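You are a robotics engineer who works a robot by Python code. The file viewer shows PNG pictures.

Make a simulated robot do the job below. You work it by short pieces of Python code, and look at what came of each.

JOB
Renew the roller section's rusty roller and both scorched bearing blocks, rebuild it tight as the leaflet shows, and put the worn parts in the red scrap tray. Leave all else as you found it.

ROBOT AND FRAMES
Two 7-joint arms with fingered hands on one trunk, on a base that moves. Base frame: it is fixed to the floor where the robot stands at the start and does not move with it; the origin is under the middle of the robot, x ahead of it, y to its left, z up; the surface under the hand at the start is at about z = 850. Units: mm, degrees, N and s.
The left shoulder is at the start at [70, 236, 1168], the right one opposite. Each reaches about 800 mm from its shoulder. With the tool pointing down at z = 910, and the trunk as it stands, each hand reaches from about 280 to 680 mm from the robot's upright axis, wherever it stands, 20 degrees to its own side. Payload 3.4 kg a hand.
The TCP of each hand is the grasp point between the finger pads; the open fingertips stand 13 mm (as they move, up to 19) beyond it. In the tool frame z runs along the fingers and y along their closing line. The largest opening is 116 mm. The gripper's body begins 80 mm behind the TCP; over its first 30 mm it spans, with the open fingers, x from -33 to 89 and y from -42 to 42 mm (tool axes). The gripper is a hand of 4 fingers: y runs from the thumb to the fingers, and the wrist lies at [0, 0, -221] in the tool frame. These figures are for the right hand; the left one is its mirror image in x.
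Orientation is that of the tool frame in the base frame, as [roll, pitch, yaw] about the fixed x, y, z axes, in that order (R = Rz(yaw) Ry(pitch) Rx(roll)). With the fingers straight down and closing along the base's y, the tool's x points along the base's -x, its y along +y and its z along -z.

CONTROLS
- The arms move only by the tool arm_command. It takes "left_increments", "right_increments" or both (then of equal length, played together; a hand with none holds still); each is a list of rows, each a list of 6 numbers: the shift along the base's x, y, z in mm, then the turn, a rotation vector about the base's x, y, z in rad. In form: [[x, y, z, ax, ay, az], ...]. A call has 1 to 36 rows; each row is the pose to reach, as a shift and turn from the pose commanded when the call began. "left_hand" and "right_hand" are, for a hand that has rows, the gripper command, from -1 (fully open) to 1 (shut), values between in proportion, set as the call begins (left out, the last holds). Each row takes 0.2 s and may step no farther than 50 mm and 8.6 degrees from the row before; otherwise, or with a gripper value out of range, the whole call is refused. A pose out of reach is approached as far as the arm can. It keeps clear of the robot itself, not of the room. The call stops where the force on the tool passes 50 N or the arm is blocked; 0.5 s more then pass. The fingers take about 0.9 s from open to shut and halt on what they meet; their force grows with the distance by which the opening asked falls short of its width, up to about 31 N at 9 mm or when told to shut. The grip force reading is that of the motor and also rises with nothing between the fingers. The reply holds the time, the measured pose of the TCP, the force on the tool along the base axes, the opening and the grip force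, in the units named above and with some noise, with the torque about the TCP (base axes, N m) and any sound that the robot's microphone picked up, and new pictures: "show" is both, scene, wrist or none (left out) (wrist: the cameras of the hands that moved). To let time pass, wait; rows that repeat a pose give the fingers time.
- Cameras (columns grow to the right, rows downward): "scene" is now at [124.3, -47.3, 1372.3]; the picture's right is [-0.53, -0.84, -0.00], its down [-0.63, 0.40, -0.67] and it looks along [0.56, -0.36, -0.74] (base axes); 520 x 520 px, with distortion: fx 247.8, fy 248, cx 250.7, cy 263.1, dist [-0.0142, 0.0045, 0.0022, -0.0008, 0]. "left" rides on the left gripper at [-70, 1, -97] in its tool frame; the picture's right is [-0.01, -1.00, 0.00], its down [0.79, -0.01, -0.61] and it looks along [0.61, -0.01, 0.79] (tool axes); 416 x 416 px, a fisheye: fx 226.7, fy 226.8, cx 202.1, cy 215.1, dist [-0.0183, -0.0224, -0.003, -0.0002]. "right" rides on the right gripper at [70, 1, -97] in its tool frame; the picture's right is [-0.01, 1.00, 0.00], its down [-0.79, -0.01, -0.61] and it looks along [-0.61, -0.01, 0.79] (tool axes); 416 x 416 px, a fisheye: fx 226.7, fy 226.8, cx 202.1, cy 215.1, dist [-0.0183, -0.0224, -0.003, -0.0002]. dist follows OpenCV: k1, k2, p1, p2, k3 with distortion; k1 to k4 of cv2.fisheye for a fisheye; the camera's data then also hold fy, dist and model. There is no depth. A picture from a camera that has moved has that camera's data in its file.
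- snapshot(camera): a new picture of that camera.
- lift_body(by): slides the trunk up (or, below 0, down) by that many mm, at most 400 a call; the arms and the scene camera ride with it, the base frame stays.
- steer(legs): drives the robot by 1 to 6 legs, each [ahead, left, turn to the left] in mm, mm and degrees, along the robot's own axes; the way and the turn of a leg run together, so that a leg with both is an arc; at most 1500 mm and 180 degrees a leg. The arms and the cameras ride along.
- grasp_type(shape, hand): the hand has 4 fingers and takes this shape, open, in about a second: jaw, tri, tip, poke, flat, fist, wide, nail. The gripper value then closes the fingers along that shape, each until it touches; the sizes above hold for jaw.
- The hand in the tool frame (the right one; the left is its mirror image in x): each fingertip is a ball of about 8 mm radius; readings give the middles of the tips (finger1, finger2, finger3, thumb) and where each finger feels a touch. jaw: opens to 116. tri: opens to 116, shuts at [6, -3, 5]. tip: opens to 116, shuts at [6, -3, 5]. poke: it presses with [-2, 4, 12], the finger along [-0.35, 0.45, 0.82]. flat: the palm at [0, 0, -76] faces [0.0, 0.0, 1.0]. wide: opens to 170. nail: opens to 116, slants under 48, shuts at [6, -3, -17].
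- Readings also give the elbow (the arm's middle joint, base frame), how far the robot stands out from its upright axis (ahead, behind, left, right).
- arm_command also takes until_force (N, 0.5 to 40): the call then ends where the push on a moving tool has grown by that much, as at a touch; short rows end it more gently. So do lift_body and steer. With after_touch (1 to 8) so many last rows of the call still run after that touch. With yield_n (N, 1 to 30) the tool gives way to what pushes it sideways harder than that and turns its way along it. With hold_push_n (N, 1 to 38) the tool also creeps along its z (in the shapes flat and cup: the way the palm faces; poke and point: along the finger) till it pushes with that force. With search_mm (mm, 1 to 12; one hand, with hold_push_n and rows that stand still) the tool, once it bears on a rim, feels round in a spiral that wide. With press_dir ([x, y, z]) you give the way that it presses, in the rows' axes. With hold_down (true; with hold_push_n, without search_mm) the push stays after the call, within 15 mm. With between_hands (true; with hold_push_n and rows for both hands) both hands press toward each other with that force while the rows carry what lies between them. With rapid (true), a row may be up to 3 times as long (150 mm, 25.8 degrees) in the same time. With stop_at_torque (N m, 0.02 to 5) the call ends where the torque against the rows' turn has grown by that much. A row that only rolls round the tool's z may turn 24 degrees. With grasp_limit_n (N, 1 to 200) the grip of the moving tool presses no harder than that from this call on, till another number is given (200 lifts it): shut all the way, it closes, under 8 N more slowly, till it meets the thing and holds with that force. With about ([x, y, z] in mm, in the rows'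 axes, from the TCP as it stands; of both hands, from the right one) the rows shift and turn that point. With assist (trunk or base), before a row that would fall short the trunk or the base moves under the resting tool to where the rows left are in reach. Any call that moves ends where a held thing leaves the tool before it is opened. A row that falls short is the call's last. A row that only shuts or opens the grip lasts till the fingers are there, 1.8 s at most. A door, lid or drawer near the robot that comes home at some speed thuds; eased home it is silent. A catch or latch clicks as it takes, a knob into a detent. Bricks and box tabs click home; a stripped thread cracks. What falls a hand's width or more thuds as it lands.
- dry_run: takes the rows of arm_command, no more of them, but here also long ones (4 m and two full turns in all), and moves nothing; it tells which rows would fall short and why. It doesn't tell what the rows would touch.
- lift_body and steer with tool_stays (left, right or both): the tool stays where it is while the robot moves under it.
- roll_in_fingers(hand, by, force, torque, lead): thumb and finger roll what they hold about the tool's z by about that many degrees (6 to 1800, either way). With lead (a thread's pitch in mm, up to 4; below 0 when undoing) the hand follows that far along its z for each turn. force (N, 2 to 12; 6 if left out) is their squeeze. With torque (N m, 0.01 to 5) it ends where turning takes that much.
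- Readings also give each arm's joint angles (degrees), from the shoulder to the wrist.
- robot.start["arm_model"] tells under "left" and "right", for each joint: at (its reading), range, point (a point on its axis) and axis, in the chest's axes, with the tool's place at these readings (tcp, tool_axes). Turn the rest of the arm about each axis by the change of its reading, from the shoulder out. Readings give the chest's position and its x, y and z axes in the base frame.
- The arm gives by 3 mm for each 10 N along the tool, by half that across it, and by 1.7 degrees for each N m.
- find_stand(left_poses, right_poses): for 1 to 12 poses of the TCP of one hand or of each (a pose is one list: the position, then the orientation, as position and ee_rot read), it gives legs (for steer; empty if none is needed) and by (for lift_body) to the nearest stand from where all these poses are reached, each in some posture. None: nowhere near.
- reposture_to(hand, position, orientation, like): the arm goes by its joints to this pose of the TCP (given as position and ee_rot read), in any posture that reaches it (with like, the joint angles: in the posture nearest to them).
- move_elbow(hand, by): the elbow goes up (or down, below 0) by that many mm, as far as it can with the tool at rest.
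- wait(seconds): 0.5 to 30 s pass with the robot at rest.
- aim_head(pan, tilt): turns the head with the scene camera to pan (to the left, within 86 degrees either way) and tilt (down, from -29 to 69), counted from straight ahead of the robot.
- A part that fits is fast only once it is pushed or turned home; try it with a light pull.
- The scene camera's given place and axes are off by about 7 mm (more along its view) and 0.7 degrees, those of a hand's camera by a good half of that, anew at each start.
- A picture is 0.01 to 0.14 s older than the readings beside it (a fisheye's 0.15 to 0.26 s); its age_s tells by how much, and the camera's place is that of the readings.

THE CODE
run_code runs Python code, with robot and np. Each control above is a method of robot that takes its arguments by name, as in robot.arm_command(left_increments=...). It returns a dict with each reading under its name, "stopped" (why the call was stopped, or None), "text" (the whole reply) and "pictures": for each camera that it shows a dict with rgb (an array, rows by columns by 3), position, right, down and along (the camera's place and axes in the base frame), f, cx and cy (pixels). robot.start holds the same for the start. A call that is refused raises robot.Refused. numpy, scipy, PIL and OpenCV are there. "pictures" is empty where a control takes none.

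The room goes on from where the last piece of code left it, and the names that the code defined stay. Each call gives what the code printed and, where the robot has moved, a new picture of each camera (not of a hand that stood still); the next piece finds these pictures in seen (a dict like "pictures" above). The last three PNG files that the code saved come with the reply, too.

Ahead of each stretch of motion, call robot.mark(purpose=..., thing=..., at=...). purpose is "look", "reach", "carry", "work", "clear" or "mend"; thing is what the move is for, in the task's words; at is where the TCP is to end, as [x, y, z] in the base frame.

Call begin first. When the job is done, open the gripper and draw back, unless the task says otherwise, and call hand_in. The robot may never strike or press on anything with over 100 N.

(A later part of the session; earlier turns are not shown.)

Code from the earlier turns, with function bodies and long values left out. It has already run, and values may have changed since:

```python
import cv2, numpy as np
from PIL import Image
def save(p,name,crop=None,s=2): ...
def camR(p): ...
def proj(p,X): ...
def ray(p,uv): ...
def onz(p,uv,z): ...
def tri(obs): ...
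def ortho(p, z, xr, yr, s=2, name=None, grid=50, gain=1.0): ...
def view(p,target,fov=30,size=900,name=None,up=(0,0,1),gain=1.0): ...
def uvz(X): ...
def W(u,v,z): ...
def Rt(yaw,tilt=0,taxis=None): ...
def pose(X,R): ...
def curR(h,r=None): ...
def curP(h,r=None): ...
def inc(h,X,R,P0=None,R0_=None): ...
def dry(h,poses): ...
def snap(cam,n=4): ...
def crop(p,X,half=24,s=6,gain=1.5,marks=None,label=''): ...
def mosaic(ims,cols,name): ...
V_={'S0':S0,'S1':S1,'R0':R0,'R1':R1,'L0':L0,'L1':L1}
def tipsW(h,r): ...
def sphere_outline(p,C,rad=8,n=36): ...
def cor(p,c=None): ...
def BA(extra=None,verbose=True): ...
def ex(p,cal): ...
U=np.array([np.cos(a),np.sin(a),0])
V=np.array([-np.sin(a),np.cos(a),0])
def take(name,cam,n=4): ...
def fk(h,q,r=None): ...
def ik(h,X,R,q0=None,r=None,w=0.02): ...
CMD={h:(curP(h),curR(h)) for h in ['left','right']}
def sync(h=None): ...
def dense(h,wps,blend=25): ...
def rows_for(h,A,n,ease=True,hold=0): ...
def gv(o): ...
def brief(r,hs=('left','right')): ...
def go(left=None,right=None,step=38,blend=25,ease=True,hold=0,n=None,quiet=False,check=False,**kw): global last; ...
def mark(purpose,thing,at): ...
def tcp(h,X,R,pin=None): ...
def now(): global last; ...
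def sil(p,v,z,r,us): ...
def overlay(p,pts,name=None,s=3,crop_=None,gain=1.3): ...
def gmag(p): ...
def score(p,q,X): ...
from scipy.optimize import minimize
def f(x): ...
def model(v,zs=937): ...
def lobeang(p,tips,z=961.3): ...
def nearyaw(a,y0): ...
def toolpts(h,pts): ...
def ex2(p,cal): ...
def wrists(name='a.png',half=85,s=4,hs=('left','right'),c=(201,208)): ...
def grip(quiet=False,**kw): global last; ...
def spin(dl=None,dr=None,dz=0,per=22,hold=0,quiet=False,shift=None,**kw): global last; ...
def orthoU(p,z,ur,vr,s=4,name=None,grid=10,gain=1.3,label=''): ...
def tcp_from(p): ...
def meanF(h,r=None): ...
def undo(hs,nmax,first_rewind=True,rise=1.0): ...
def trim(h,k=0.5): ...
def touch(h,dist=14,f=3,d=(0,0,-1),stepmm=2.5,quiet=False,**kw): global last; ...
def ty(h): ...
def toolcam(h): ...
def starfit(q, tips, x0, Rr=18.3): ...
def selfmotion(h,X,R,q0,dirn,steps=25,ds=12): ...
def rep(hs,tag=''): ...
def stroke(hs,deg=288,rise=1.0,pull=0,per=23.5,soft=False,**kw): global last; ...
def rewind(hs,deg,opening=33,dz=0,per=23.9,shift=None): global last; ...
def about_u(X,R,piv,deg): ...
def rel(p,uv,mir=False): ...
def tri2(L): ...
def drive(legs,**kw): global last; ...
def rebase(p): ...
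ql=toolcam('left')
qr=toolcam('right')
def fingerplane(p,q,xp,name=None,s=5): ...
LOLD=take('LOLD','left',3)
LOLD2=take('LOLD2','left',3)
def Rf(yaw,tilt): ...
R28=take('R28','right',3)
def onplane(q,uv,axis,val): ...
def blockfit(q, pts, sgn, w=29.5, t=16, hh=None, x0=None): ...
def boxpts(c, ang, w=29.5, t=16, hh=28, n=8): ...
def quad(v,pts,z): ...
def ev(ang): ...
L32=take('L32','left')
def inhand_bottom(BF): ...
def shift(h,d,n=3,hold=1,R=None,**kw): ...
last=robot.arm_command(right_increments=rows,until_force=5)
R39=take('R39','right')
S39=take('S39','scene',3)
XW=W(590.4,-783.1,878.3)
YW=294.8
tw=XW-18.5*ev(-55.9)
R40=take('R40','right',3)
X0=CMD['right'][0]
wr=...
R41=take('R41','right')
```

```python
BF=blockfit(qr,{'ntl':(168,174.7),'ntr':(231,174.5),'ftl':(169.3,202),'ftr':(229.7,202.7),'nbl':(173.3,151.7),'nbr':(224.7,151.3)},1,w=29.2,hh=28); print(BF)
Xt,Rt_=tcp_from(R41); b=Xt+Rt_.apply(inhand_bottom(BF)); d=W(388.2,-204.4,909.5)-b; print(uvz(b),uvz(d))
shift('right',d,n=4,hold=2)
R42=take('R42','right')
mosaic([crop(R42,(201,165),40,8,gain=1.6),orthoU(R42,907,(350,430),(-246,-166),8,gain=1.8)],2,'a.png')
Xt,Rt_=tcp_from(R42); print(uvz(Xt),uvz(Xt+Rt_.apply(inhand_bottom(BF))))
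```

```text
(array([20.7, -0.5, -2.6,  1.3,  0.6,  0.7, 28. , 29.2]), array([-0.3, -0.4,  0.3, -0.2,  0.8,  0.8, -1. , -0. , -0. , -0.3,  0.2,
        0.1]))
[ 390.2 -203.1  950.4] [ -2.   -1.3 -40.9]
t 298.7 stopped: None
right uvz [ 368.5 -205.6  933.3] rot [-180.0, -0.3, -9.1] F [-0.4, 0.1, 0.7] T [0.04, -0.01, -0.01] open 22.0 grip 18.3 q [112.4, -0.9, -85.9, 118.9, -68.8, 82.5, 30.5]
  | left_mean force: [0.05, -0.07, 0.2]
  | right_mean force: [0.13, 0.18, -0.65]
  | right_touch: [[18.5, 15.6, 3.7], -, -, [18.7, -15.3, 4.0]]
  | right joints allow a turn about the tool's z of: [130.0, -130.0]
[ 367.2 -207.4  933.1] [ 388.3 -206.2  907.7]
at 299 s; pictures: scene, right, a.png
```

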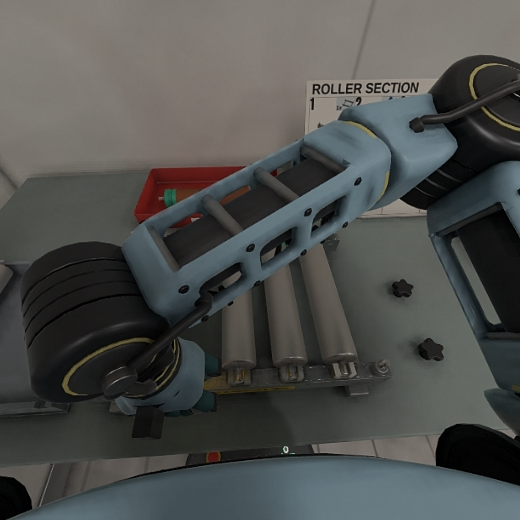

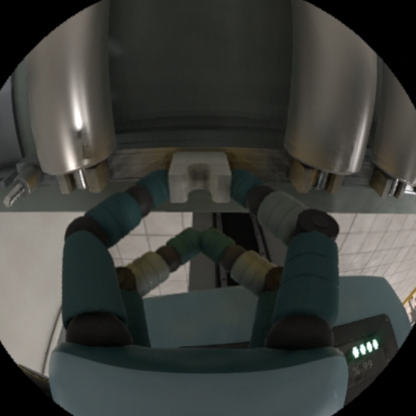

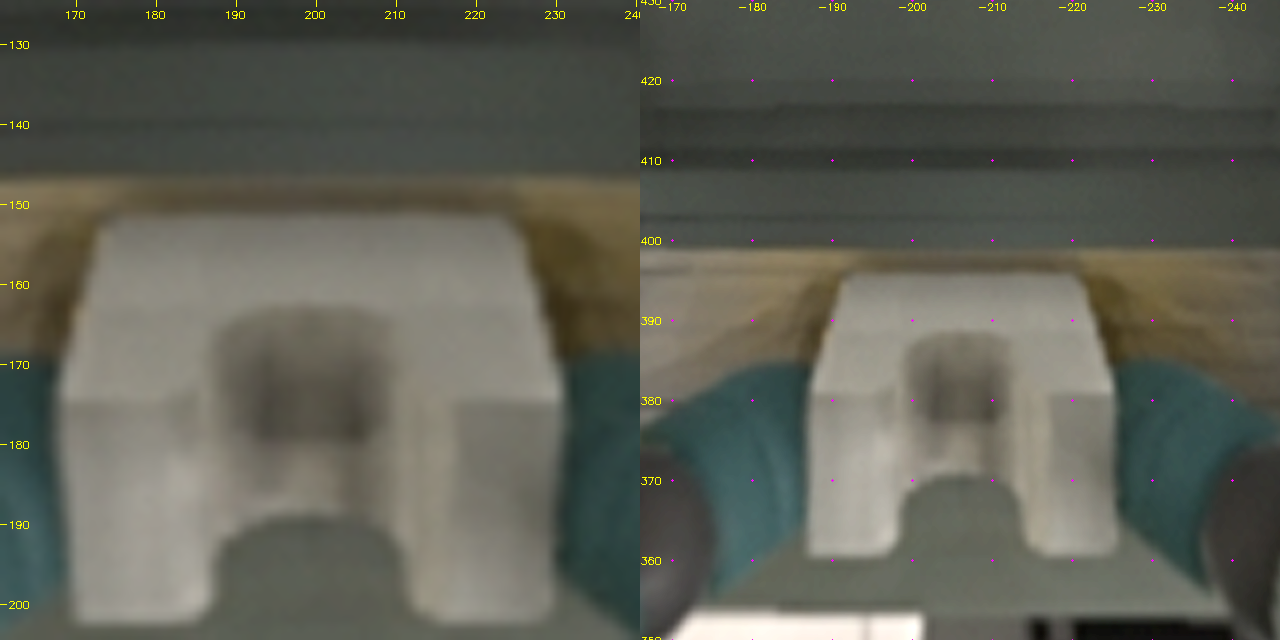

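```python
mark('work','new white bearing block',W(367.5,-205.7,920))
touch('right',18,5,stepmm=1.5)
R43=take('R43','right')
mosaic([crop(R43,(201,175),45,7,gain=1.6),crop(R28,(201,175),45,7,gain=2.2)],2,'a.png')
print(uvz(tcp_from(R43)[0]))
```

```text
t 301.7 stopped: stopped in row 12 (right hand): the force on the tool changed by as much as was asked; the commanded pose now lies on the row's line, as far along as the tool got
right uvz [ 369.4 -203.9  921.4] rot [-180.0, -0.4, -9.2] F [-0.1, 0.7, 2.3] T [-0.05, -0.07, 0.0] open 22.1 grip 18.5 q [111.7, -1.5, -87.6, 119.3, -70.5, 81.2, 31.1]
  | right_touch: [[19.0, 15.1, 3.6], -, -, [18.9, -14.7, 4.1]]
  | right joints allow a turn about the tool's z of: [130.0, -130.0]
  | stopped in row 12 (right hand): the force on the tool changed by as much as was asked; the commanded pose now lies on the row's line, as far along as the tool got
[ 367.4 -207.4  921.8]
at 302 s; pictures: scene, right, a.png
```

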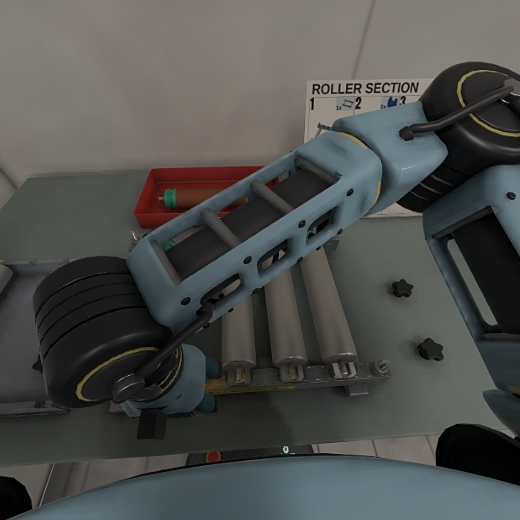

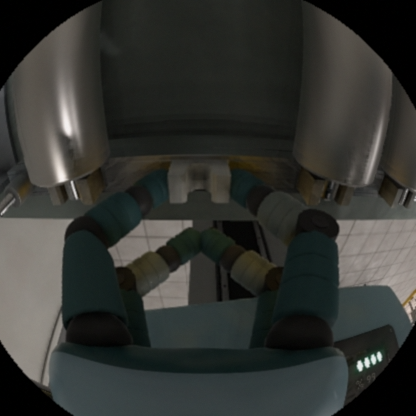

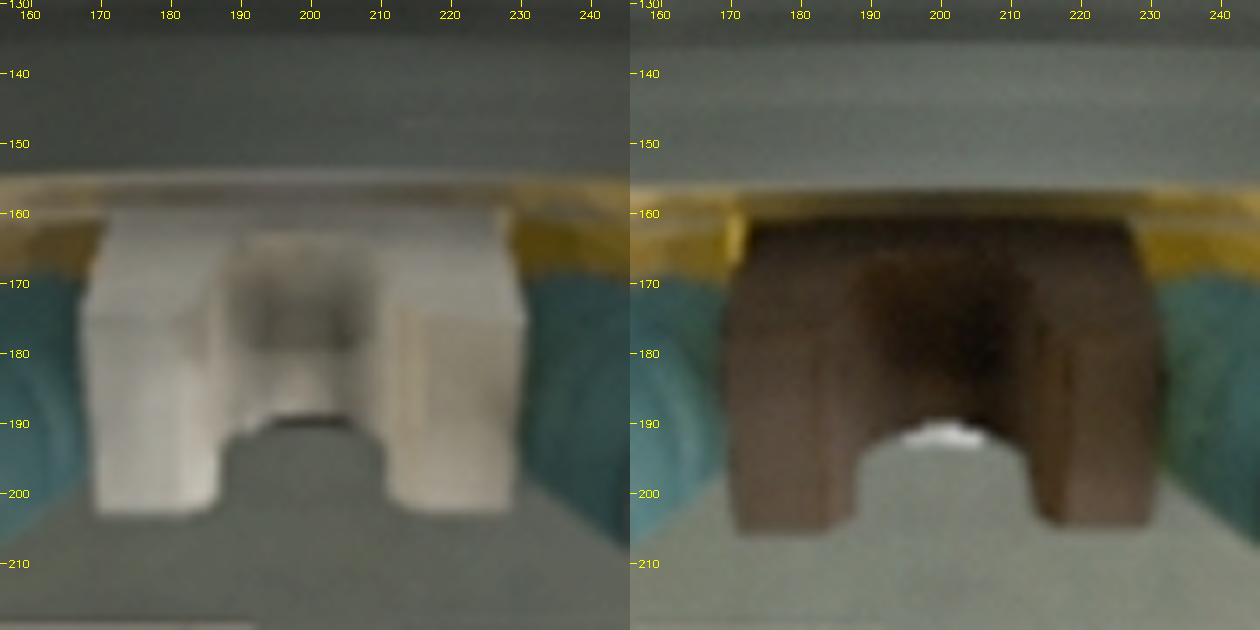

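```python
CMD['right']=(W(368.4,-205.7,921.5),Rt(350.8))
mark('clear','new white bearing block',W(368,-206,985))
go(right=[CMD['right']],n=2,right_hand=gv(40),quiet=True)
L44=take('L44','left')
def green_edge(p,col,r0,r1):
    im=p['rgb'][:,col-2:col+3].astype(float).mean(1); g=(im[:,1]-im[:,0])/(im.sum(1)+1)
    rows=np.arange(r0,r1); hi=np.percentile(g[r0:r1],90); lo=np.median(g[r1-5:r1]); th=(hi+lo)/2
    k=[r for r in rows[:-1] if g[r]>th and g[r+1]<=th][-1]; return k+(g[k]-th)/(g[k]-g[k+1])
r_old=green_edge(LOLD2,201,2,40); print('old',r_old,onplane(ql,(201,r_old),2,2.7-25))
r_new=green_edge(L44,187,20,70); X=onz(cor(L44),(187,r_new),911); print('new',r_new,uvz(X))
for v,col in [('L22',100),('L22',200),('L22',296)]:
    rr=green_edge(V_[v],col,20,70); print(v,rr,uvz(onz(cor(V_[v]),(col,rr),939.5)))
def rollfit(p,v0,z0,u0,u1,extra=None):
    q=cor(p); us_=np.linspace(u0,u1,20)
    def pts(x): return np.vstack([np.array([sil(q,x[0]+x[2]*(u-us_.mean()),x[1],25,[u])[k][0] for u in us_]) for k in (0,1)])
    g=lambda x:-score(p,q,pts(x))
    b=min((minimize(g,[v0+dv,z0,0],method='Nelder-Mead',options=dict(initial_simplex=np.array([v0+dv,z0,0])+np.vstack([np.zeros(3),np.diag([1,2,.005])]))) for dv in (-1,0,1)),key=lambda s:s.fun)
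    return b.x,b.fun
print(rollfit(L44,206.5,886,425,600),rollfit(L32,206.5,886,425,600),uvz(tcp_from(L44)[0]),uvz(tcp_from(L32)[0]))
```

```text
old 20.156442023471826 [-91.5350746    0.09956906 -22.3       ]
new 42.414878071995595 [419.3 210.5 911. ]
L22 52.08438736930865 [ 614.9 -143.   939.5]
L22 40.96340631687328 [ 614.4 -206.2  939.5]
L22 50.77644823303078 [ 615.4 -265.6  939.5]
(array([ 2.08350702e+02,  8.87320816e+02, -1.91815602e-03]), np.float64(-11.882251005124349)) (array([ 2.06995435e+02,  8.84670278e+02, -2.05535347e-03]), np.float64(-11.640994362084774)) [510.9 219.4 951.8] [510.2 217.9 949.8]
at 303 s; pictures: scene, right
```

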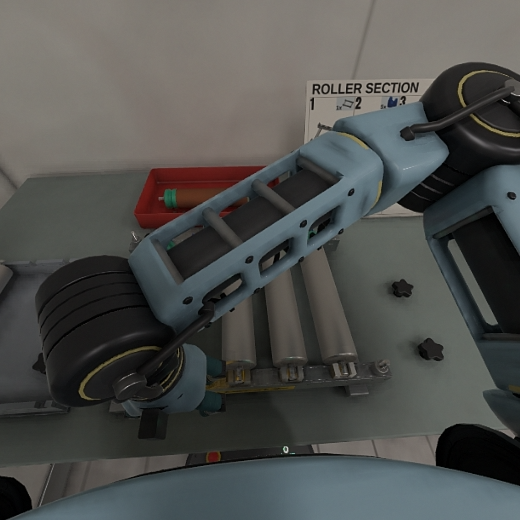

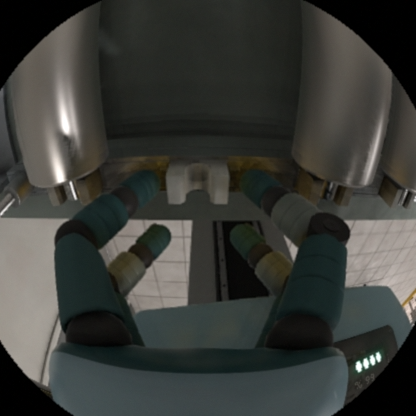

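```python
rebase(L44); CMD['left']=(CMD['left'][0],Rt(350.8))
tl=W(510.8,208.3,889.5)
xr=CMD['right'][0]
wr=[(xr+[0,0,62],Rt(350.8)),(W(420,-340,1000),Rt(350.8)),(W(500,-640,995),Rt(350.8)),(W(526,-825,970),Rt(350.8)),(W(526,-831,912),Rt(350.8))]
wl=[(tl+[0,0,35],Rt(350.7)),(tl,Rt(350.7))]
go(left=wl,right=wr,check=True)
mark('reach','new roller',tl)
go(left=wl,right=wr,step=44,blend=14)
L45=take('L45','left',3)
grip(left_hand=gv(36),grasp_limit_n=28); print(last['left_fingertips'])
L46=take('L46','left',3); S46=take('S46','scene',3)
r_=green_edge(L46,201,2,40); print(r_,onplane(ql,(201,r_),2,2.7-25))
mosaic([cv2.resize(p['rgb'],None,fx=1.6,fy=1.6,interpolation=cv2.INTER_CUBIC) for p in (LOLD2,L46)],2,'a.png')
save(np.clip(S46['rgb']*1.8,0,255).astype(np.uint8),'b.png',(80,355,260,415),7)
```

```text
22 rows: ['every row is in reach']
t 308.3 stopped: None
left uvz [509.1 209.8 890.3] rot [179.6, 0.2, -9.1] F [0.0, -0.3, -0.6] T [0.02, 0.02, -0.03] open 65.6 grip 0.1 q [90.4, 100.6, -84.0, 110.0, -87.5, 96.0, 98.4]
right uvz [ 525.5 -830.3  910.5] rot [-179.8, -0.2, -9.1] F [0.0, 0.3, -0.7] T [0.0, 0.0, 0.01] open 41.0 grip 0.0 q [86.1, 101.7, -77.0, 98.7, -87.7, 98.7, -91.4]
  | left joints allow a turn about the tool's z of: [270.0, -70.0]
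  | right joints allow a turn about the tool's z of: [260.0, -80.0]
t 310.1 stopped: None
left uvz [509.1 209.9 887.2] rot [179.6, 0.1, -9.1] F [-0.4, 1.6, -3.3] T [0.02, -0.1, -0.06] open 44.1 grip 27.5 q [90.3, 100.7, -84.1, 110.2, -87.5, 95.8, 98.3]
  | left_mean force: [0.06, 0.58, -0.15]
  | left_touch: [[-19.2, 25.4, 4.1], [19.5, 25.2, 4.7], [19.0, -24.3, 2.9], [-19.3, -23.6, 3.0]]
  | right_mean force: [0.22, 0.09, -0.11]
  | left joints allow a turn about the tool's z of: [270.0, -70.0]
[[-19.1, 30.0, 4.1], [19.1, 31.0, 3.5], [19.1, -28.7, 4.3], [-19.0, -29.0, 4.6]]
20.957781259566342 [-91.22185063   0.09755025 -22.3       ]
at 310 s; pictures: scene, right, left, a.png, b.png
```

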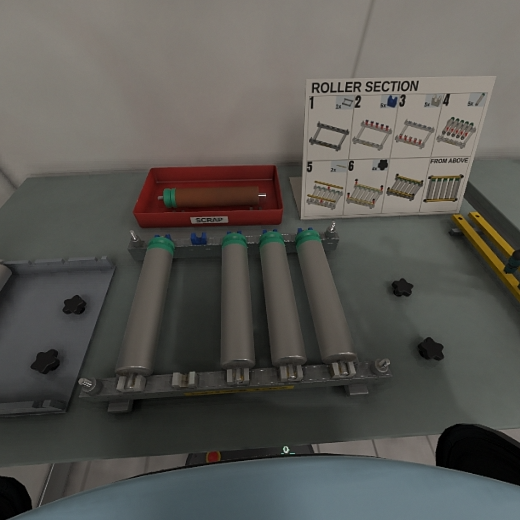

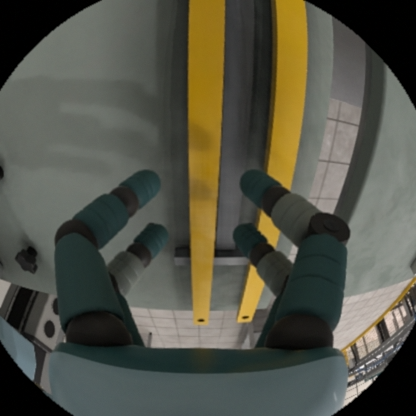

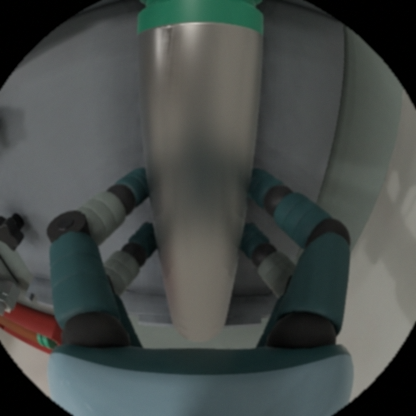

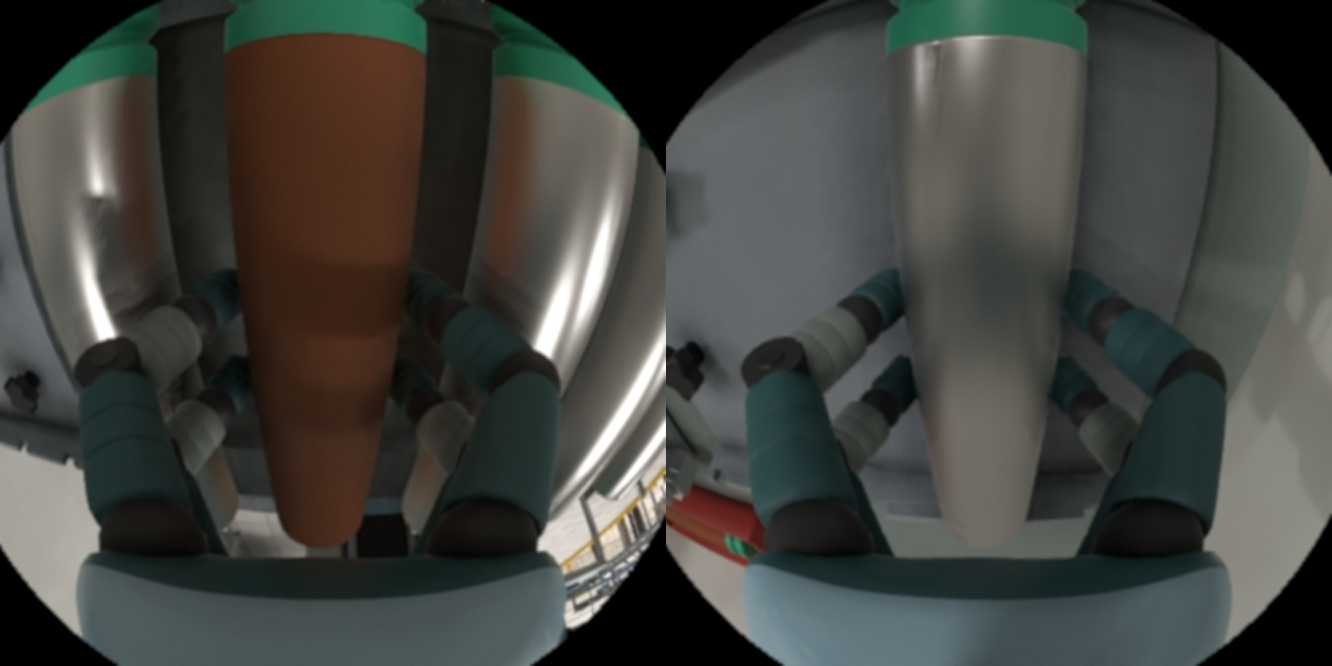

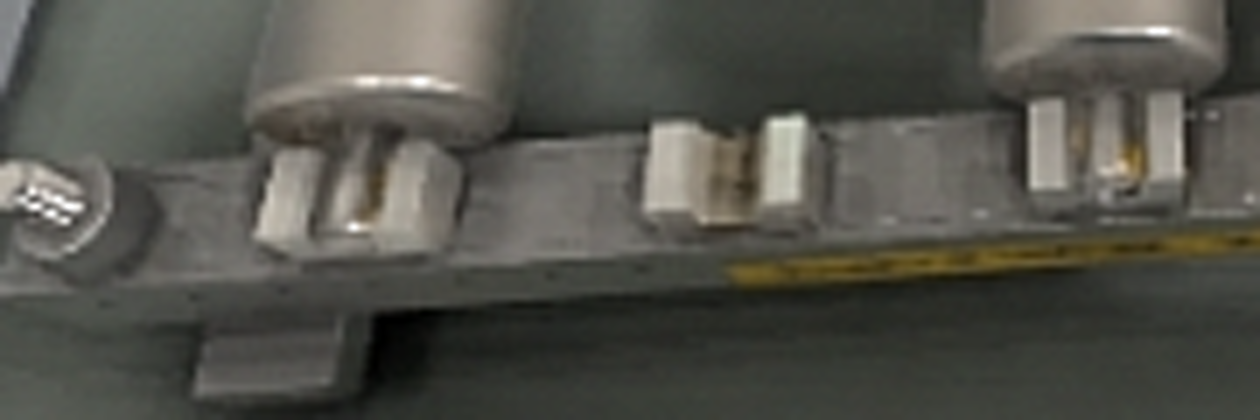

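```python
X0=CMD['left'][0]
wl=[(X0+[0,0,30],Rt(350.7)),(W(511,200,965),Rt(350)),(W(515,100,992),Rt(320)),(W(520,-80,995),Rt(230)),(W(523.5,-203,990),Rt(172)),(W(523.5,-205.3,956),Rt(170.8))]
go(left=wl,check=True)
mark('carry','new roller',W(523.5,-205.3,917))
go(left=wl,step=38,blend=14,hold=2)
L47=take('L47','left');S47=take('S47','scene')
save(L47,'a.png',None,2.5)
save(np.clip(S47['rgb']*1.8,0,255).astype(np.uint8),'b.png',(100,320,280,415),7)
r_=green_edge(L47,201,2,40); print(r_,onplane(ql,(201,r_),2,2.7-25))
```

```text
31 rows: ['every row is in reach']
!! off by 3.4 left
t 317.4 stopped: None
left uvz [ 520.2 -204.6  955.8] rot [179.3, -0.2, 171.1] F [0.1, 0.1, -6.0] T [0.0, 0.01, 0.0] open 44.3 grip 28.0 q [99.5, 34.6, -79.9, 119.9, -75.3, 100.0, -3.8]
  | left_mean force: [0.02, -0.12, -5.68]
  | left_touch: [[-18.6, 24.7, 3.5], [18.4, 25.5, 4.2], [18.8, -23.9, 4.6], [-19.2, -24.3, 3.2]]
  | right_mean force: [0.16, -0.22, 0.15]
  | left joints allow a turn about the tool's z of: [170.0, -180.0]
20.996327628709896 [-91.20681616   0.09745348 -22.3       ]
at 317 s; pictures: scene, left, a.png, b.png
```

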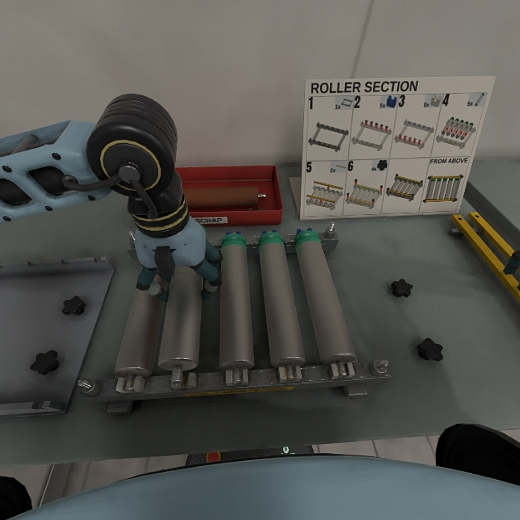

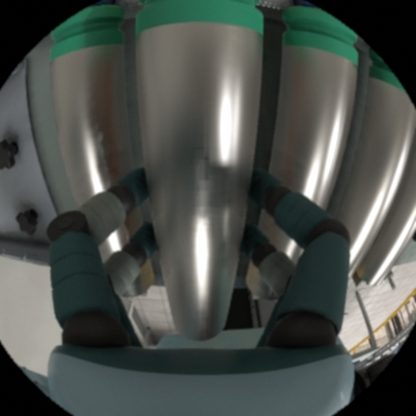

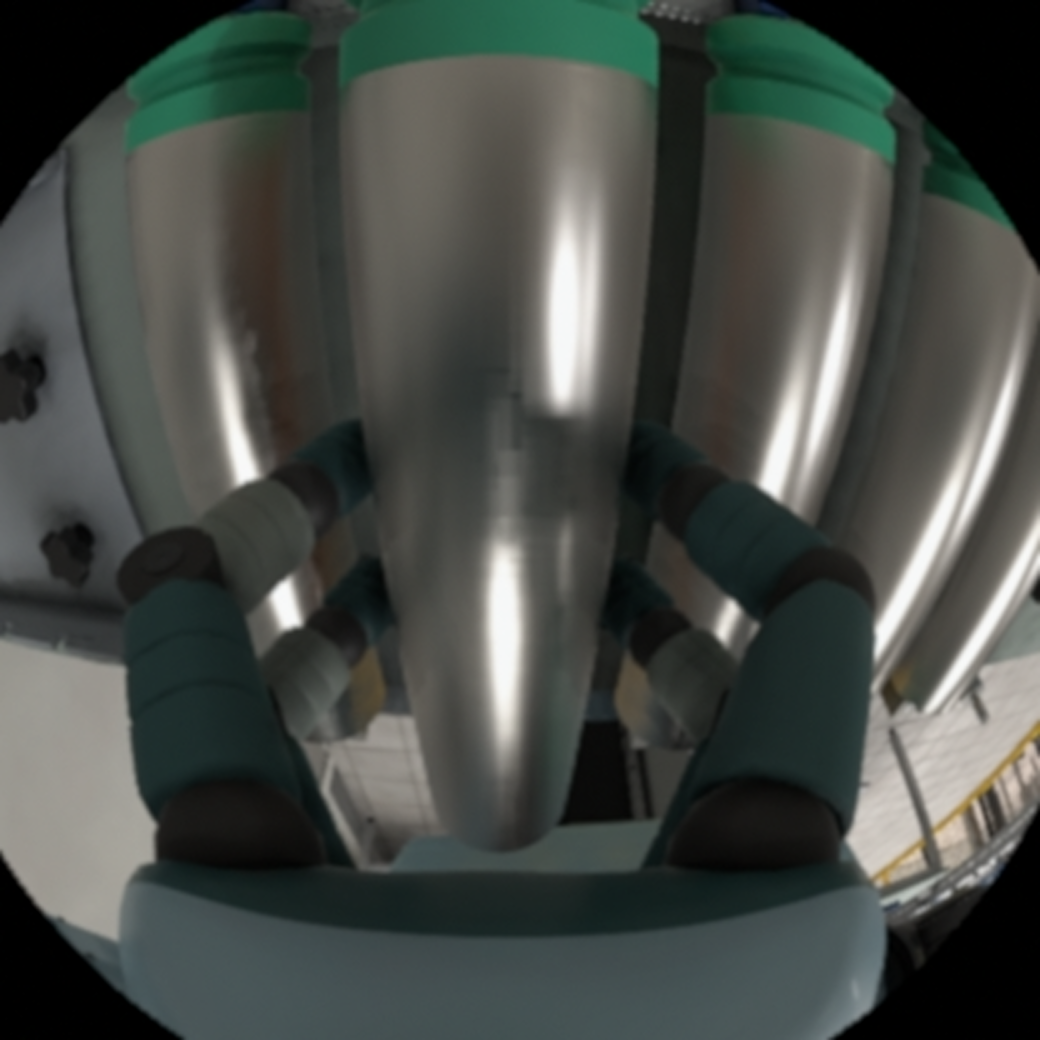

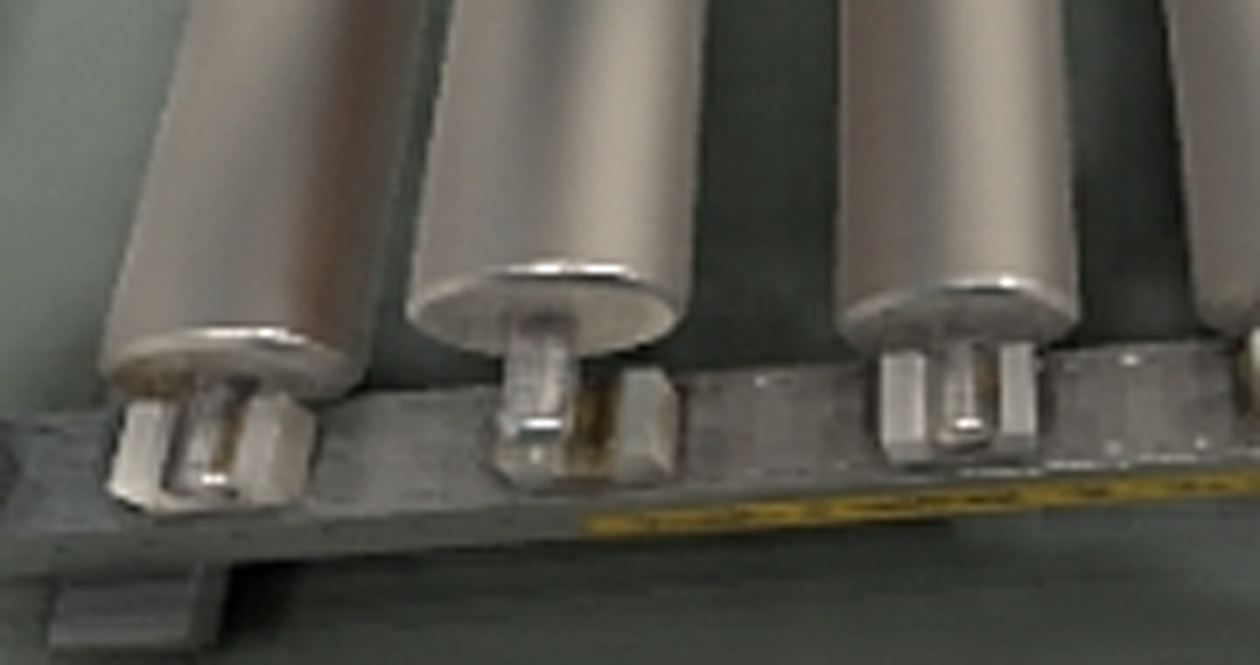

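```python
import inspect
print(list(V_.keys())[-30:])
take('L48','left'); take('S48','scene')
Image.fromarray(cv2.resize(V_['L48']['rgb'],None,fx=2.4,fy=2.4,interpolation=cv2.INTER_CUBIC)).save('a.png')
Image.fromarray(cv2.resize(V_['S48']['rgb'],None,fx=2,fy=2,interpolation=cv2.INTER_CUBIC)).save('b.png')
Image.fromarray(cv2.resize(LOLD['rgb'],None,fx=2.4,fy=2.4,interpolation=cv2.INTER_CUBIC)).save('c.png')
```

```text
['R27', 'L28', 'R28', 'L29', 'R29', 'L30', 'R30', 'S30', 'R31', 'L32', 'R32', 'S32', 'R33', 'R34', 'R35', 'R36', 'R37', 'R38', 'R39', 'S39', 'R40', 'R41', 'R42', 'R43', 'L44', 'L45', 'L46', 'S46', 'L47', 'S47']
at 317 s; pictures: a.png, b.png, c.png
```

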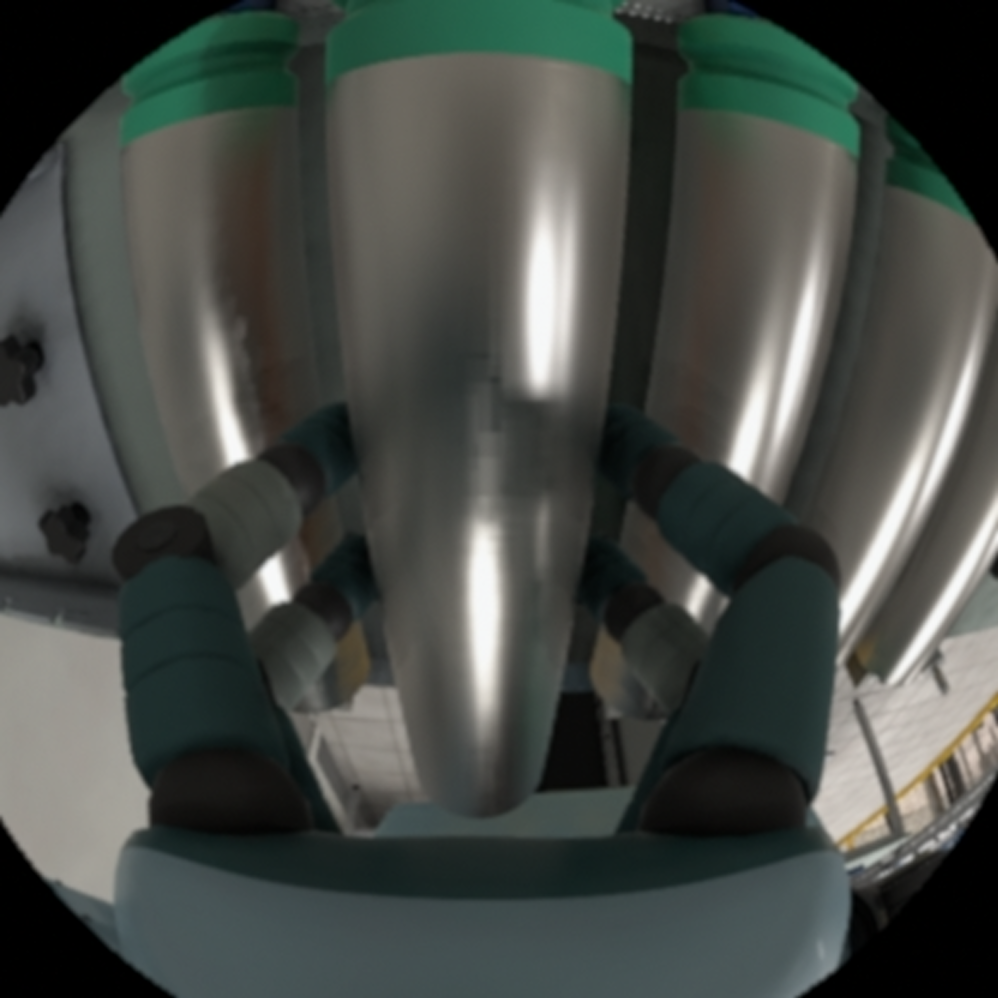

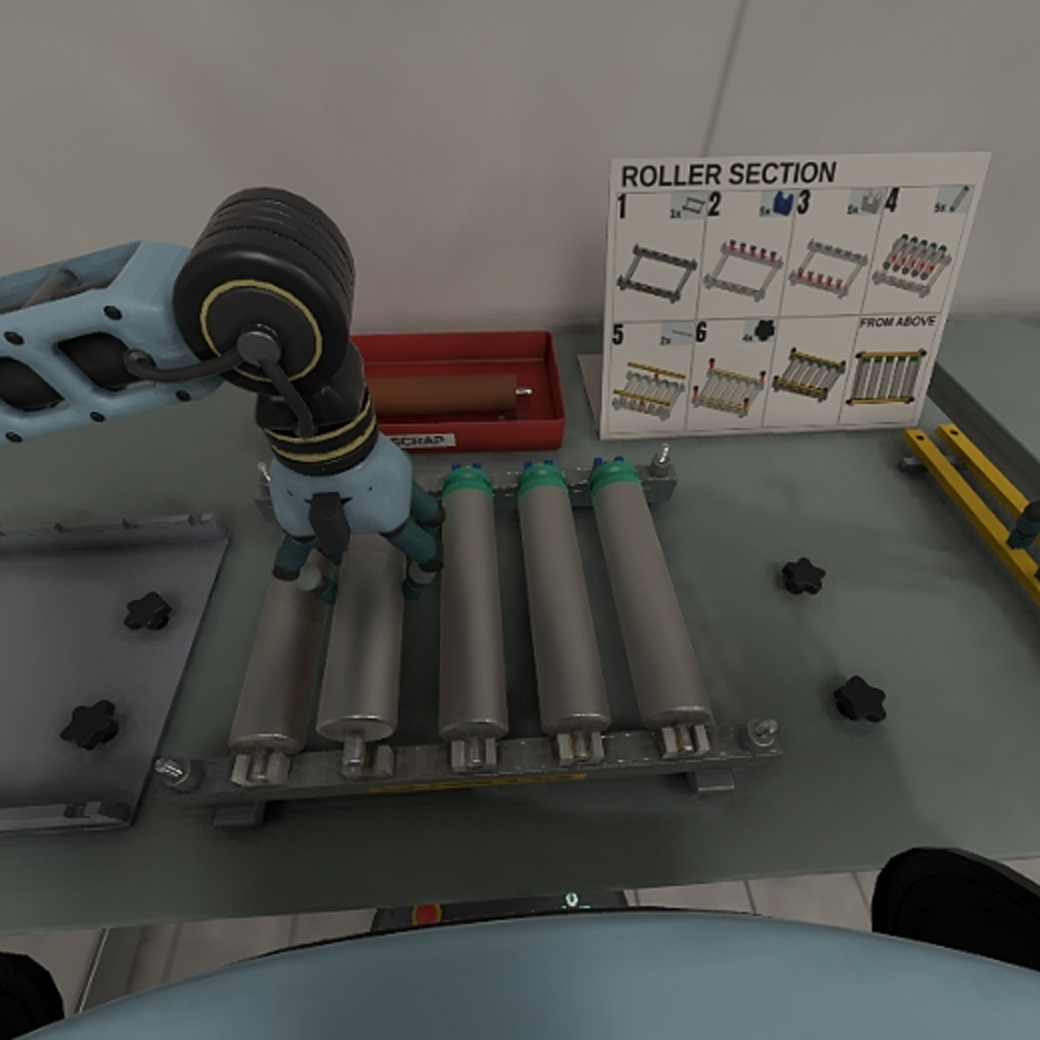

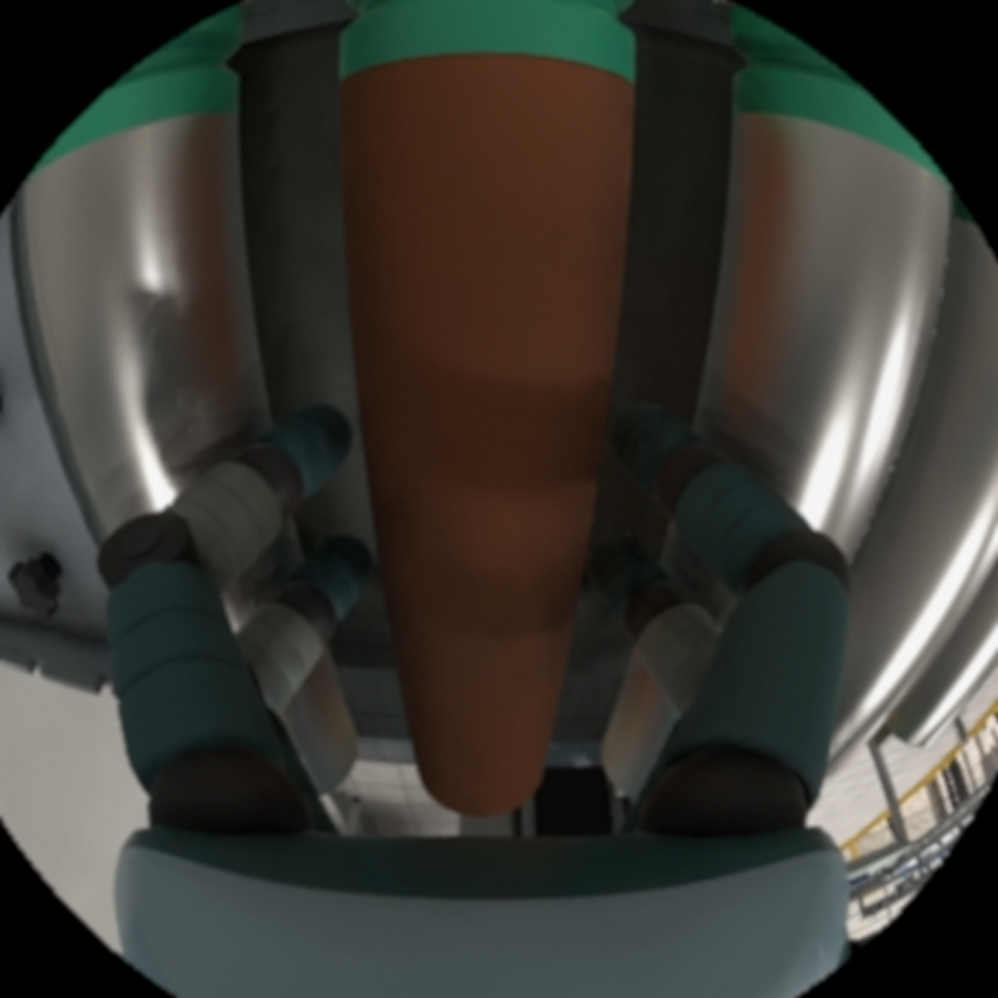

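```python
p=V_['L48']; q=dict(ql); q['rgb']=p['rgb']
print({k:(np.round(v,3) if not isinstance(v,str) and k!='rgb' else '') for k,v in ql.items()})
Xt,Rr=tcp_from(p); print('tcp',uvz(Xt),Rr.as_euler('xyz',degrees=True))
pc=cor(p)
# green boundary on the top lines
for col in [80,90,100,110,195,202,210,295,305,315,325]:
    r=green_edge(p,col,25 if not 150<col<250 else 5,75 if not 150<col<250 else 45)
    zt=939.5 if not 150<col<250 else Xt[2]-2.7+25
    print(col,round(r,2),uvz(onz(pc,(col,r),zt)))
im=p['rgb'].astype(float).mean(2)
for r in [50,60,80,100,140]:
    row=im[r-1:r+2].mean(0); g=np.gradient(row)
    idx=[i for i in range(1,415) if abs(g[i])>5 and abs(g[i])>=abs(g[i-1]) and abs(g[i])>abs(g[i+1])]
    print(r,[(round(i+0.5*(abs(g[i-1])-abs(g[i+1]))/(abs(g[i-1])-2*abs(g[i])+abs(g[i+1])),1),int(g[i])) for i in idx])
```

```text
{'position': array([-73.843,  -0.243, -95.97 ]), 'right': array([-0.006, -1.   , -0.001]), 'down': array([ 0.796, -0.004, -0.605]), 'along': array([ 0.605, -0.005,  0.796]), 'f': np.float64(226.7), 'cx': np.float64(202.1), 'cy': np.float64(215.1), 'fy': np.float64(226.8), 'dist': array([-0.018, -0.022, -0.003, -0.   ]), 'model': '', 'age_s': np.float64(0.17), 'rgb': '', 'cam': '', 'gm': array([[0.364, 0.257, 0.341, ..., 0.106, 0.004, 0.   ],
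       [0.277, 0.118, 0.403, ..., 0.173, 0.019, 0.   ],
       [0.272, 0.215, 0.317, ..., 0.236, 0.036, 0.001],
       ...,
       [0.275, 0.145, 0.137, ..., 0.032, 0.037, 0.019],
       [0.05 , 0.04 , 0.194, ..., 0.195, 0.222, 0.129],
       [0.002, 0.018, 0.113, ..., 0.171, 0.192, 0.229]], shape=(416, 416))}
tcp [ 520.2 -205.6  957.1] [ 1.79334085e+02 -1.37244255e-01  1.71200525e+02]
80 48.31 [ 615.3 -141.6  939.5]
90 45.95 [ 614.8 -147.9  939.5]
100 44.77 [ 613.9 -153.9  939.5]
110 44.23 [ 612.8 -159.6  939.5]
195 20.98 [ 611.5 -203.3  979.4]
202 21.05 [ 611.4 -205.4  979.4]
210 21.37 [ 611.4 -207.8  979.4]
295 45.41 [ 613.2 -250.6  939.5]
305 46.42 [ 614.2 -256.1  939.5]
315 47.7 [ 615.2 -262.   939.5]
325 50.1 [ 615.7 -268.2  939.5]
50 [(np.float64(30.6), 18), (np.float64(135.3), 7), (np.float64(262.3), -16), (np.float64(281.4), 10), (np.float64(356.1), -18), (np.float64(368.3), -8), (np.float64(373.0), -6)]
60 [(np.float64(22.5), 16), (np.float64(25.9), -5), (np.float64(28.9), 6), (np.float64(54.0), 5), (np.float64(135.3), 7), (np.float64(261.9), -19), (np.float64(281.0), 10), (np.float64(347.9), -6), (np.float64(357.5), -18), (np.float64(371.4), -10), (np.float64(382.9), -12)]
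80 [(np.float64(6.1), 20), (np.float64(25.0), -19), (np.float64(28.3), 10), (np.float64(136.2), 6), (np.float64(221.9), 9), (np.float64(240.7), -9), (np.float64(260.9), -17), (np.float64(279.7), 10), (np.float64(356.0), -16), (np.float64(398.3), -18)]
100 [(np.float64(26.5), -19), (np.float64(30.0), 10), (np.float64(137.5), 5), (np.float64(220.9), 20), (np.float64(230.0), -12), (np.float64(234.5), 5), (np.float64(239.4), -19), (np.float64(259.3), -15), (np.float64(277.8), 10), (np.float64(337.5), 9), (np.float64(343.3), -9), (np.float64(346.7), -8), (np.float64(353.8), -12), (np.float64(410.6), -29)]
140 [(np.float64(2.1), -12), (np.float64(6.2), 6), (np.float64(18.0), 9), (np.float64(32.9), -19), (np.float64(36.3), 7), (np.float64(83.5), 12), (np.float64(92.3), -15), (np.float64(101.5), -9), (np.float64(140.9), 6), (np.float64(208.6), 5), (np.float64(218.8), 24), (np.float64(229.8), -10), (np.float64(237.4), -20), (np.float64(255.5), -14), (np.float64(272.7), 10), (np.float64(316.2), 11), (np.float64(324.1), -5), (np.float64(329.9), 30), (np.float64(337.2), -20), (np.float64(340.0), -29), (np.float64(346.3), -12), (np.float64(404.2), 15), (np.float64(410.5), -17)]
at 317 s; pictures: none, as the robot has not moved
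```

```python
def cyl_hit(q,px,v0,z0,r=25):
    o=uvz(q['position']) if False else np.array([q['position']@U,q['position']@V,q['position'][2]])
    d=ray(q,px); d=np.array(d).ravel()[-3:]; d=np.array([d@U,d@V,d[2]])
    a=d[1]**2+d[2]**2; b=2*((o[1]-v0)*d[1]+(o[2]-z0)*d[2]); c=(o[1]-v0)**2+(o[2]-z0)**2-r*r
    t=(-b-np.sqrt(b*b-4*a*c))/(2*a); return o+t*d
for p_ in (V_['L48'],V_['L47']):
    pc=cor(p_)
    fl=rollfit(p_,-131.1,914.5,545,610); fr=rollfit(p_,-278.1,914.5,545,610); fm=rollfit(p_,-204.6,953.5,545,608)
    print(fl,fr,fm)
    for cols,v0,z0,rr in (([65,75,85,95,105],fl[0][0],914.5,(25,75)),([295,305,315,325,335],fr[0][0],914.5,(25,75)),([170,185,200,215,230],fm[0][0],fm[0][1],(5,45))):
        print([cyl_hit(pc,(c,green_edge(p_,c,*rr)),v0,z0).round(1)[0] for c in cols])
pc=cor(LOLD)
fl=rollfit(LOLD,-131.1,914.5,545,600); fr=rollfit(LOLD,-278.1,914.5,545,600); fm=rollfit(LOLD,-204.6,914.5,545,608)
print(fl,fr,fm,uvz(tcp_from(LOLD)[0]))
for cols,v0,z0,rr in (([45,55,65,75,85],-131.1,914.5,(30,75)),([320,330,340,350,360],-278.1,914.5,(30,75)),([170,185,200,215,230],-204.6,914.5,(5,45))):
    print([cyl_hit(pc,(c,green_edge(LOLD,c,*rr)),v0,z0).round(1)[0] for c in cols])
```

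```text
(array([-1.31128519e+02,  9.11799047e+02, -1.47000233e-02]), np.float64(-3.8072222791657424)) (array([-2.77409026e+02,  9.15824939e+02,  2.49973012e-04]), np.float64(-18.12208269748616)) (array([-2.04078159e+02,  9.56095030e+02,  6.02174625e-03]), np.float64(-16.97248211294461))
[np.float64(615.6), np.float64(615.6), np.float64(615.6), np.float64(615.6), np.float64(615.1)]
[np.float64(615.4), np.float64(615.5), np.float64(615.9), np.float64(616.0), np.float64(616.0)]
[np.float64(611.0), np.float64(611.0), np.float64(611.0), np.float64(611.0), np.float64(611.0)]
(array([-1.31085616e+02,  9.11722997e+02, -1.55845472e-02]), np.float64(-3.7645004147433854)) (array([-2.77409093e+02,  9.15824843e+02,  2.48112876e-04]), np.float64(-18.255326951166683)) (array([-2.04100936e+02,  9.56118671e+02,  5.40814467e-03]), np.float64(-17.08715005927423))
[np.float64(615.6), np.float64(615.6), np.float64(615.7), np.float64(615.6), np.float64(615.1)]
[np.float64(615.4), np.float64(615.5), np.float64(615.9), np.float64(616.0), np.float64(616.0)]
[np.float64(611.0), np.float64(611.0), np.float64(611.0), np.float64(610.9), np.float64(611.0)]
(array([-1.32438988e+02,  9.12421915e+02, -4.09283371e-03]), np.float64(-16.174076986258616)) (array([-2.78100351e+02,  9.14223717e+02, -3.11707065e-03]), np.float64(-16.445008268303923)) (array([-2.06193510e+02,  9.12851276e+02, -5.21272006e-03]), np.float64(-9.387005627156098)) [ 522.5 -206.1  917. ]
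[np.float64(614.1), np.float64(614.3), np.float64(614.4), np.float64(614.3), np.float64(614.4)]
[np.float64(614.3), np.float64(614.3), np.float64(614.5), np.float64(614.6), np.float64(614.5)]
[np.float64(613.2), np.float64(613.3), np.float64(613.4), np.float64(613.5), np.float64(613.6)]
at 317 s; pictures: none, as the robot has not moved
```

```python
X0=CMD['left'][0]; R0=CMD['left'][1]
mark('carry','new roller',W(524.4,-204.8,917.4))
CMD['left']=(W(520.2,-205.0,956.3),Rt(171.1))
go(left=[(W(524.4,-204.9,945),Rt(170.8)),(W(524.4,-204.9,936),Rt(170.8))],n=3,hold=1,blend=6)
p=take('L49','left'); pc=cor(p)
print(uvz(tcp_from(p)[0]))
fl=rollfit(p,-131.1,914.5,545,605); fr=rollfit(p,-278.1,914.5,545,605); fm=rollfit(p,-204.6,933.5,545,608)
print(fl,fr,fm)
for cols,v0,z0,rr in (([55,65,75,85,95],-131.1,914.5,(25,75)),([305,315,325,335,345],-278.1,914.5,(25,75)),([170,185,200,215,230],fm[0][0],fm[0][1],(5,45))):
    print([cyl_hit(pc,(c,green_edge(p,c,*rr)),v0,z0).round(1)[0] for c in cols])
s=take('S49','scene')
mosaic([crop(s,W(388,-204,920),45,8,label='near'),],1,'a.png')
```

```text
t 318.5 stopped: None
left uvz [ 527.1 -205.3  935.9] rot [179.6, 0.0, 170.6] F [0.2, -0.3, -4.9] T [-0.03, -0.01, 0.02] open 44.3 grip 27.1 q [97.2, 35.1, -81.8, 120.2, -78.7, 98.0, -5.1]
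  | left_touch: [[-18.7, 25.6, 4.0], [19.4, 25.2, 3.9], [18.3, -24.0, 4.4], [-18.5, -23.7, 4.0]]
  | left joints allow a turn about the tool's z of: [160.0, -180.0]
[ 526.  -205.1  935.6]
(array([-1.31787650e+02,  9.13543068e+02, -6.14714212e-03]), np.float64(-11.38192558611912)) (array([-2.81787366e+02,  9.03540339e+02,  1.48473722e-03]), np.float64(-19.67877243194892)) (array([-2.04031897e+02,  9.34801416e+02, -1.64317658e-03]), np.float64(-15.070337451777629))
[np.float64(614.9), np.float64(614.9), np.float64(615.1), np.float64(615.0), np.float64(615.0)]
[np.float64(615.5), np.float64(615.4), np.float64(615.5), np.float64(615.5), np.float64(615.3)]
[np.float64(616.8), np.float64(616.7), np.float64(616.8), np.float64(616.7), np.float64(616.7)]
at 319 s; pictures: scene, left, a.png
```

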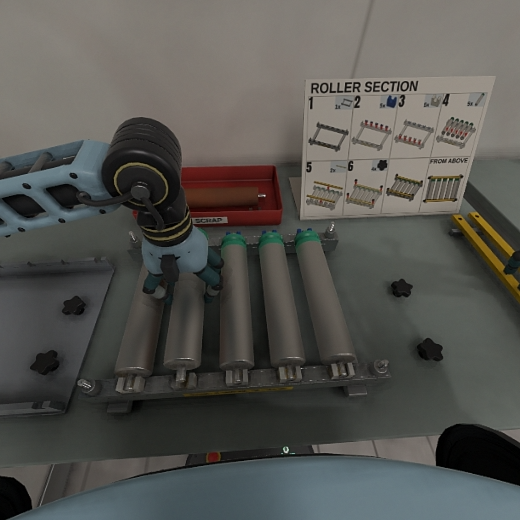

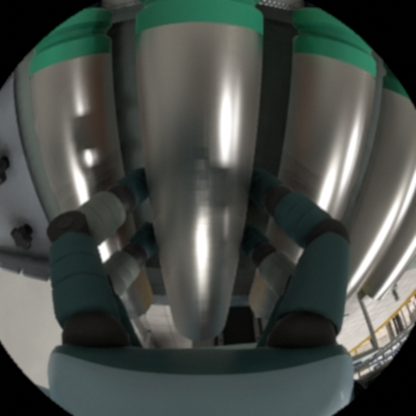

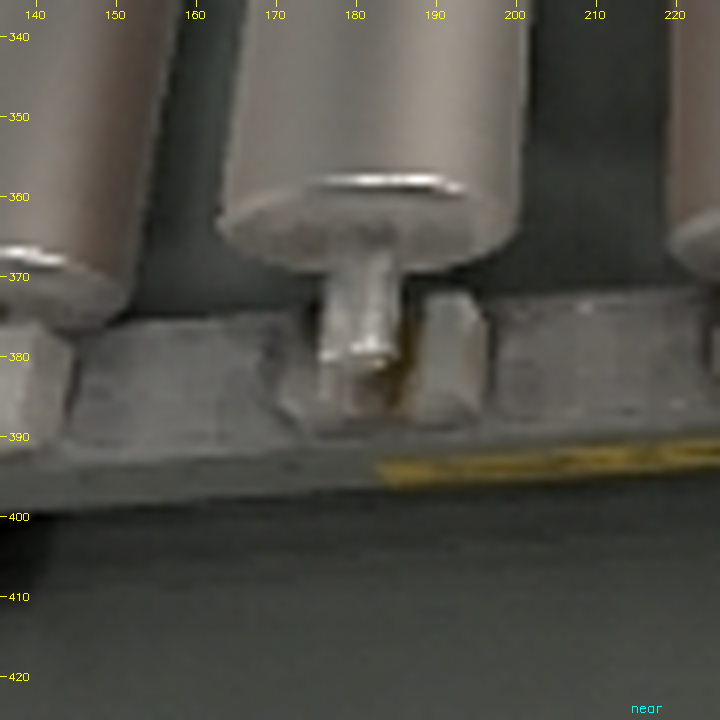

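```python
rows=[]
for i in range(1,10):
    d=-1.6*U*min(1,i/2)+np.array([0,0,-2.4*i]); rows.append([float(t) for t in d]+[0,0,0])
last=robot.arm_command(left_increments=rows,until_force=7)
CMD['left']=(curP('left'),CMD['left'][1]); brief(last,['left'])
p=take('L50','left'); pc=cor(p); print(uvz(tcp_from(p)[0]))
s=take('S50','scene')
mosaic([crop(s,W(388,-204,920),45,8,label='near'),],1,'a.png')
```

```text
t 320.7 stopped: None
left uvz [ 525.5 -205.7  918.4] rot [179.6, -0.1, 170.6] F [0.1, 1.2, 0.4] T [0.06, 0.08, -0.08] open 44.3 grip 27.8 q [95.3, 35.4, -83.4, 121.4, -81.3, 96.3, -4.8]
  | left_touch: [[-19.4, 25.2, 3.6], [19.7, 25.1, 4.3], [18.9, -24.5, 3.8], [-18.9, -23.5, 3.2]]
  | left joints allow a turn about the tool's z of: [160.0, -180.0]
[ 524.2 -205.9  916.1]
at 321 s; pictures: scene, left, a.png
```

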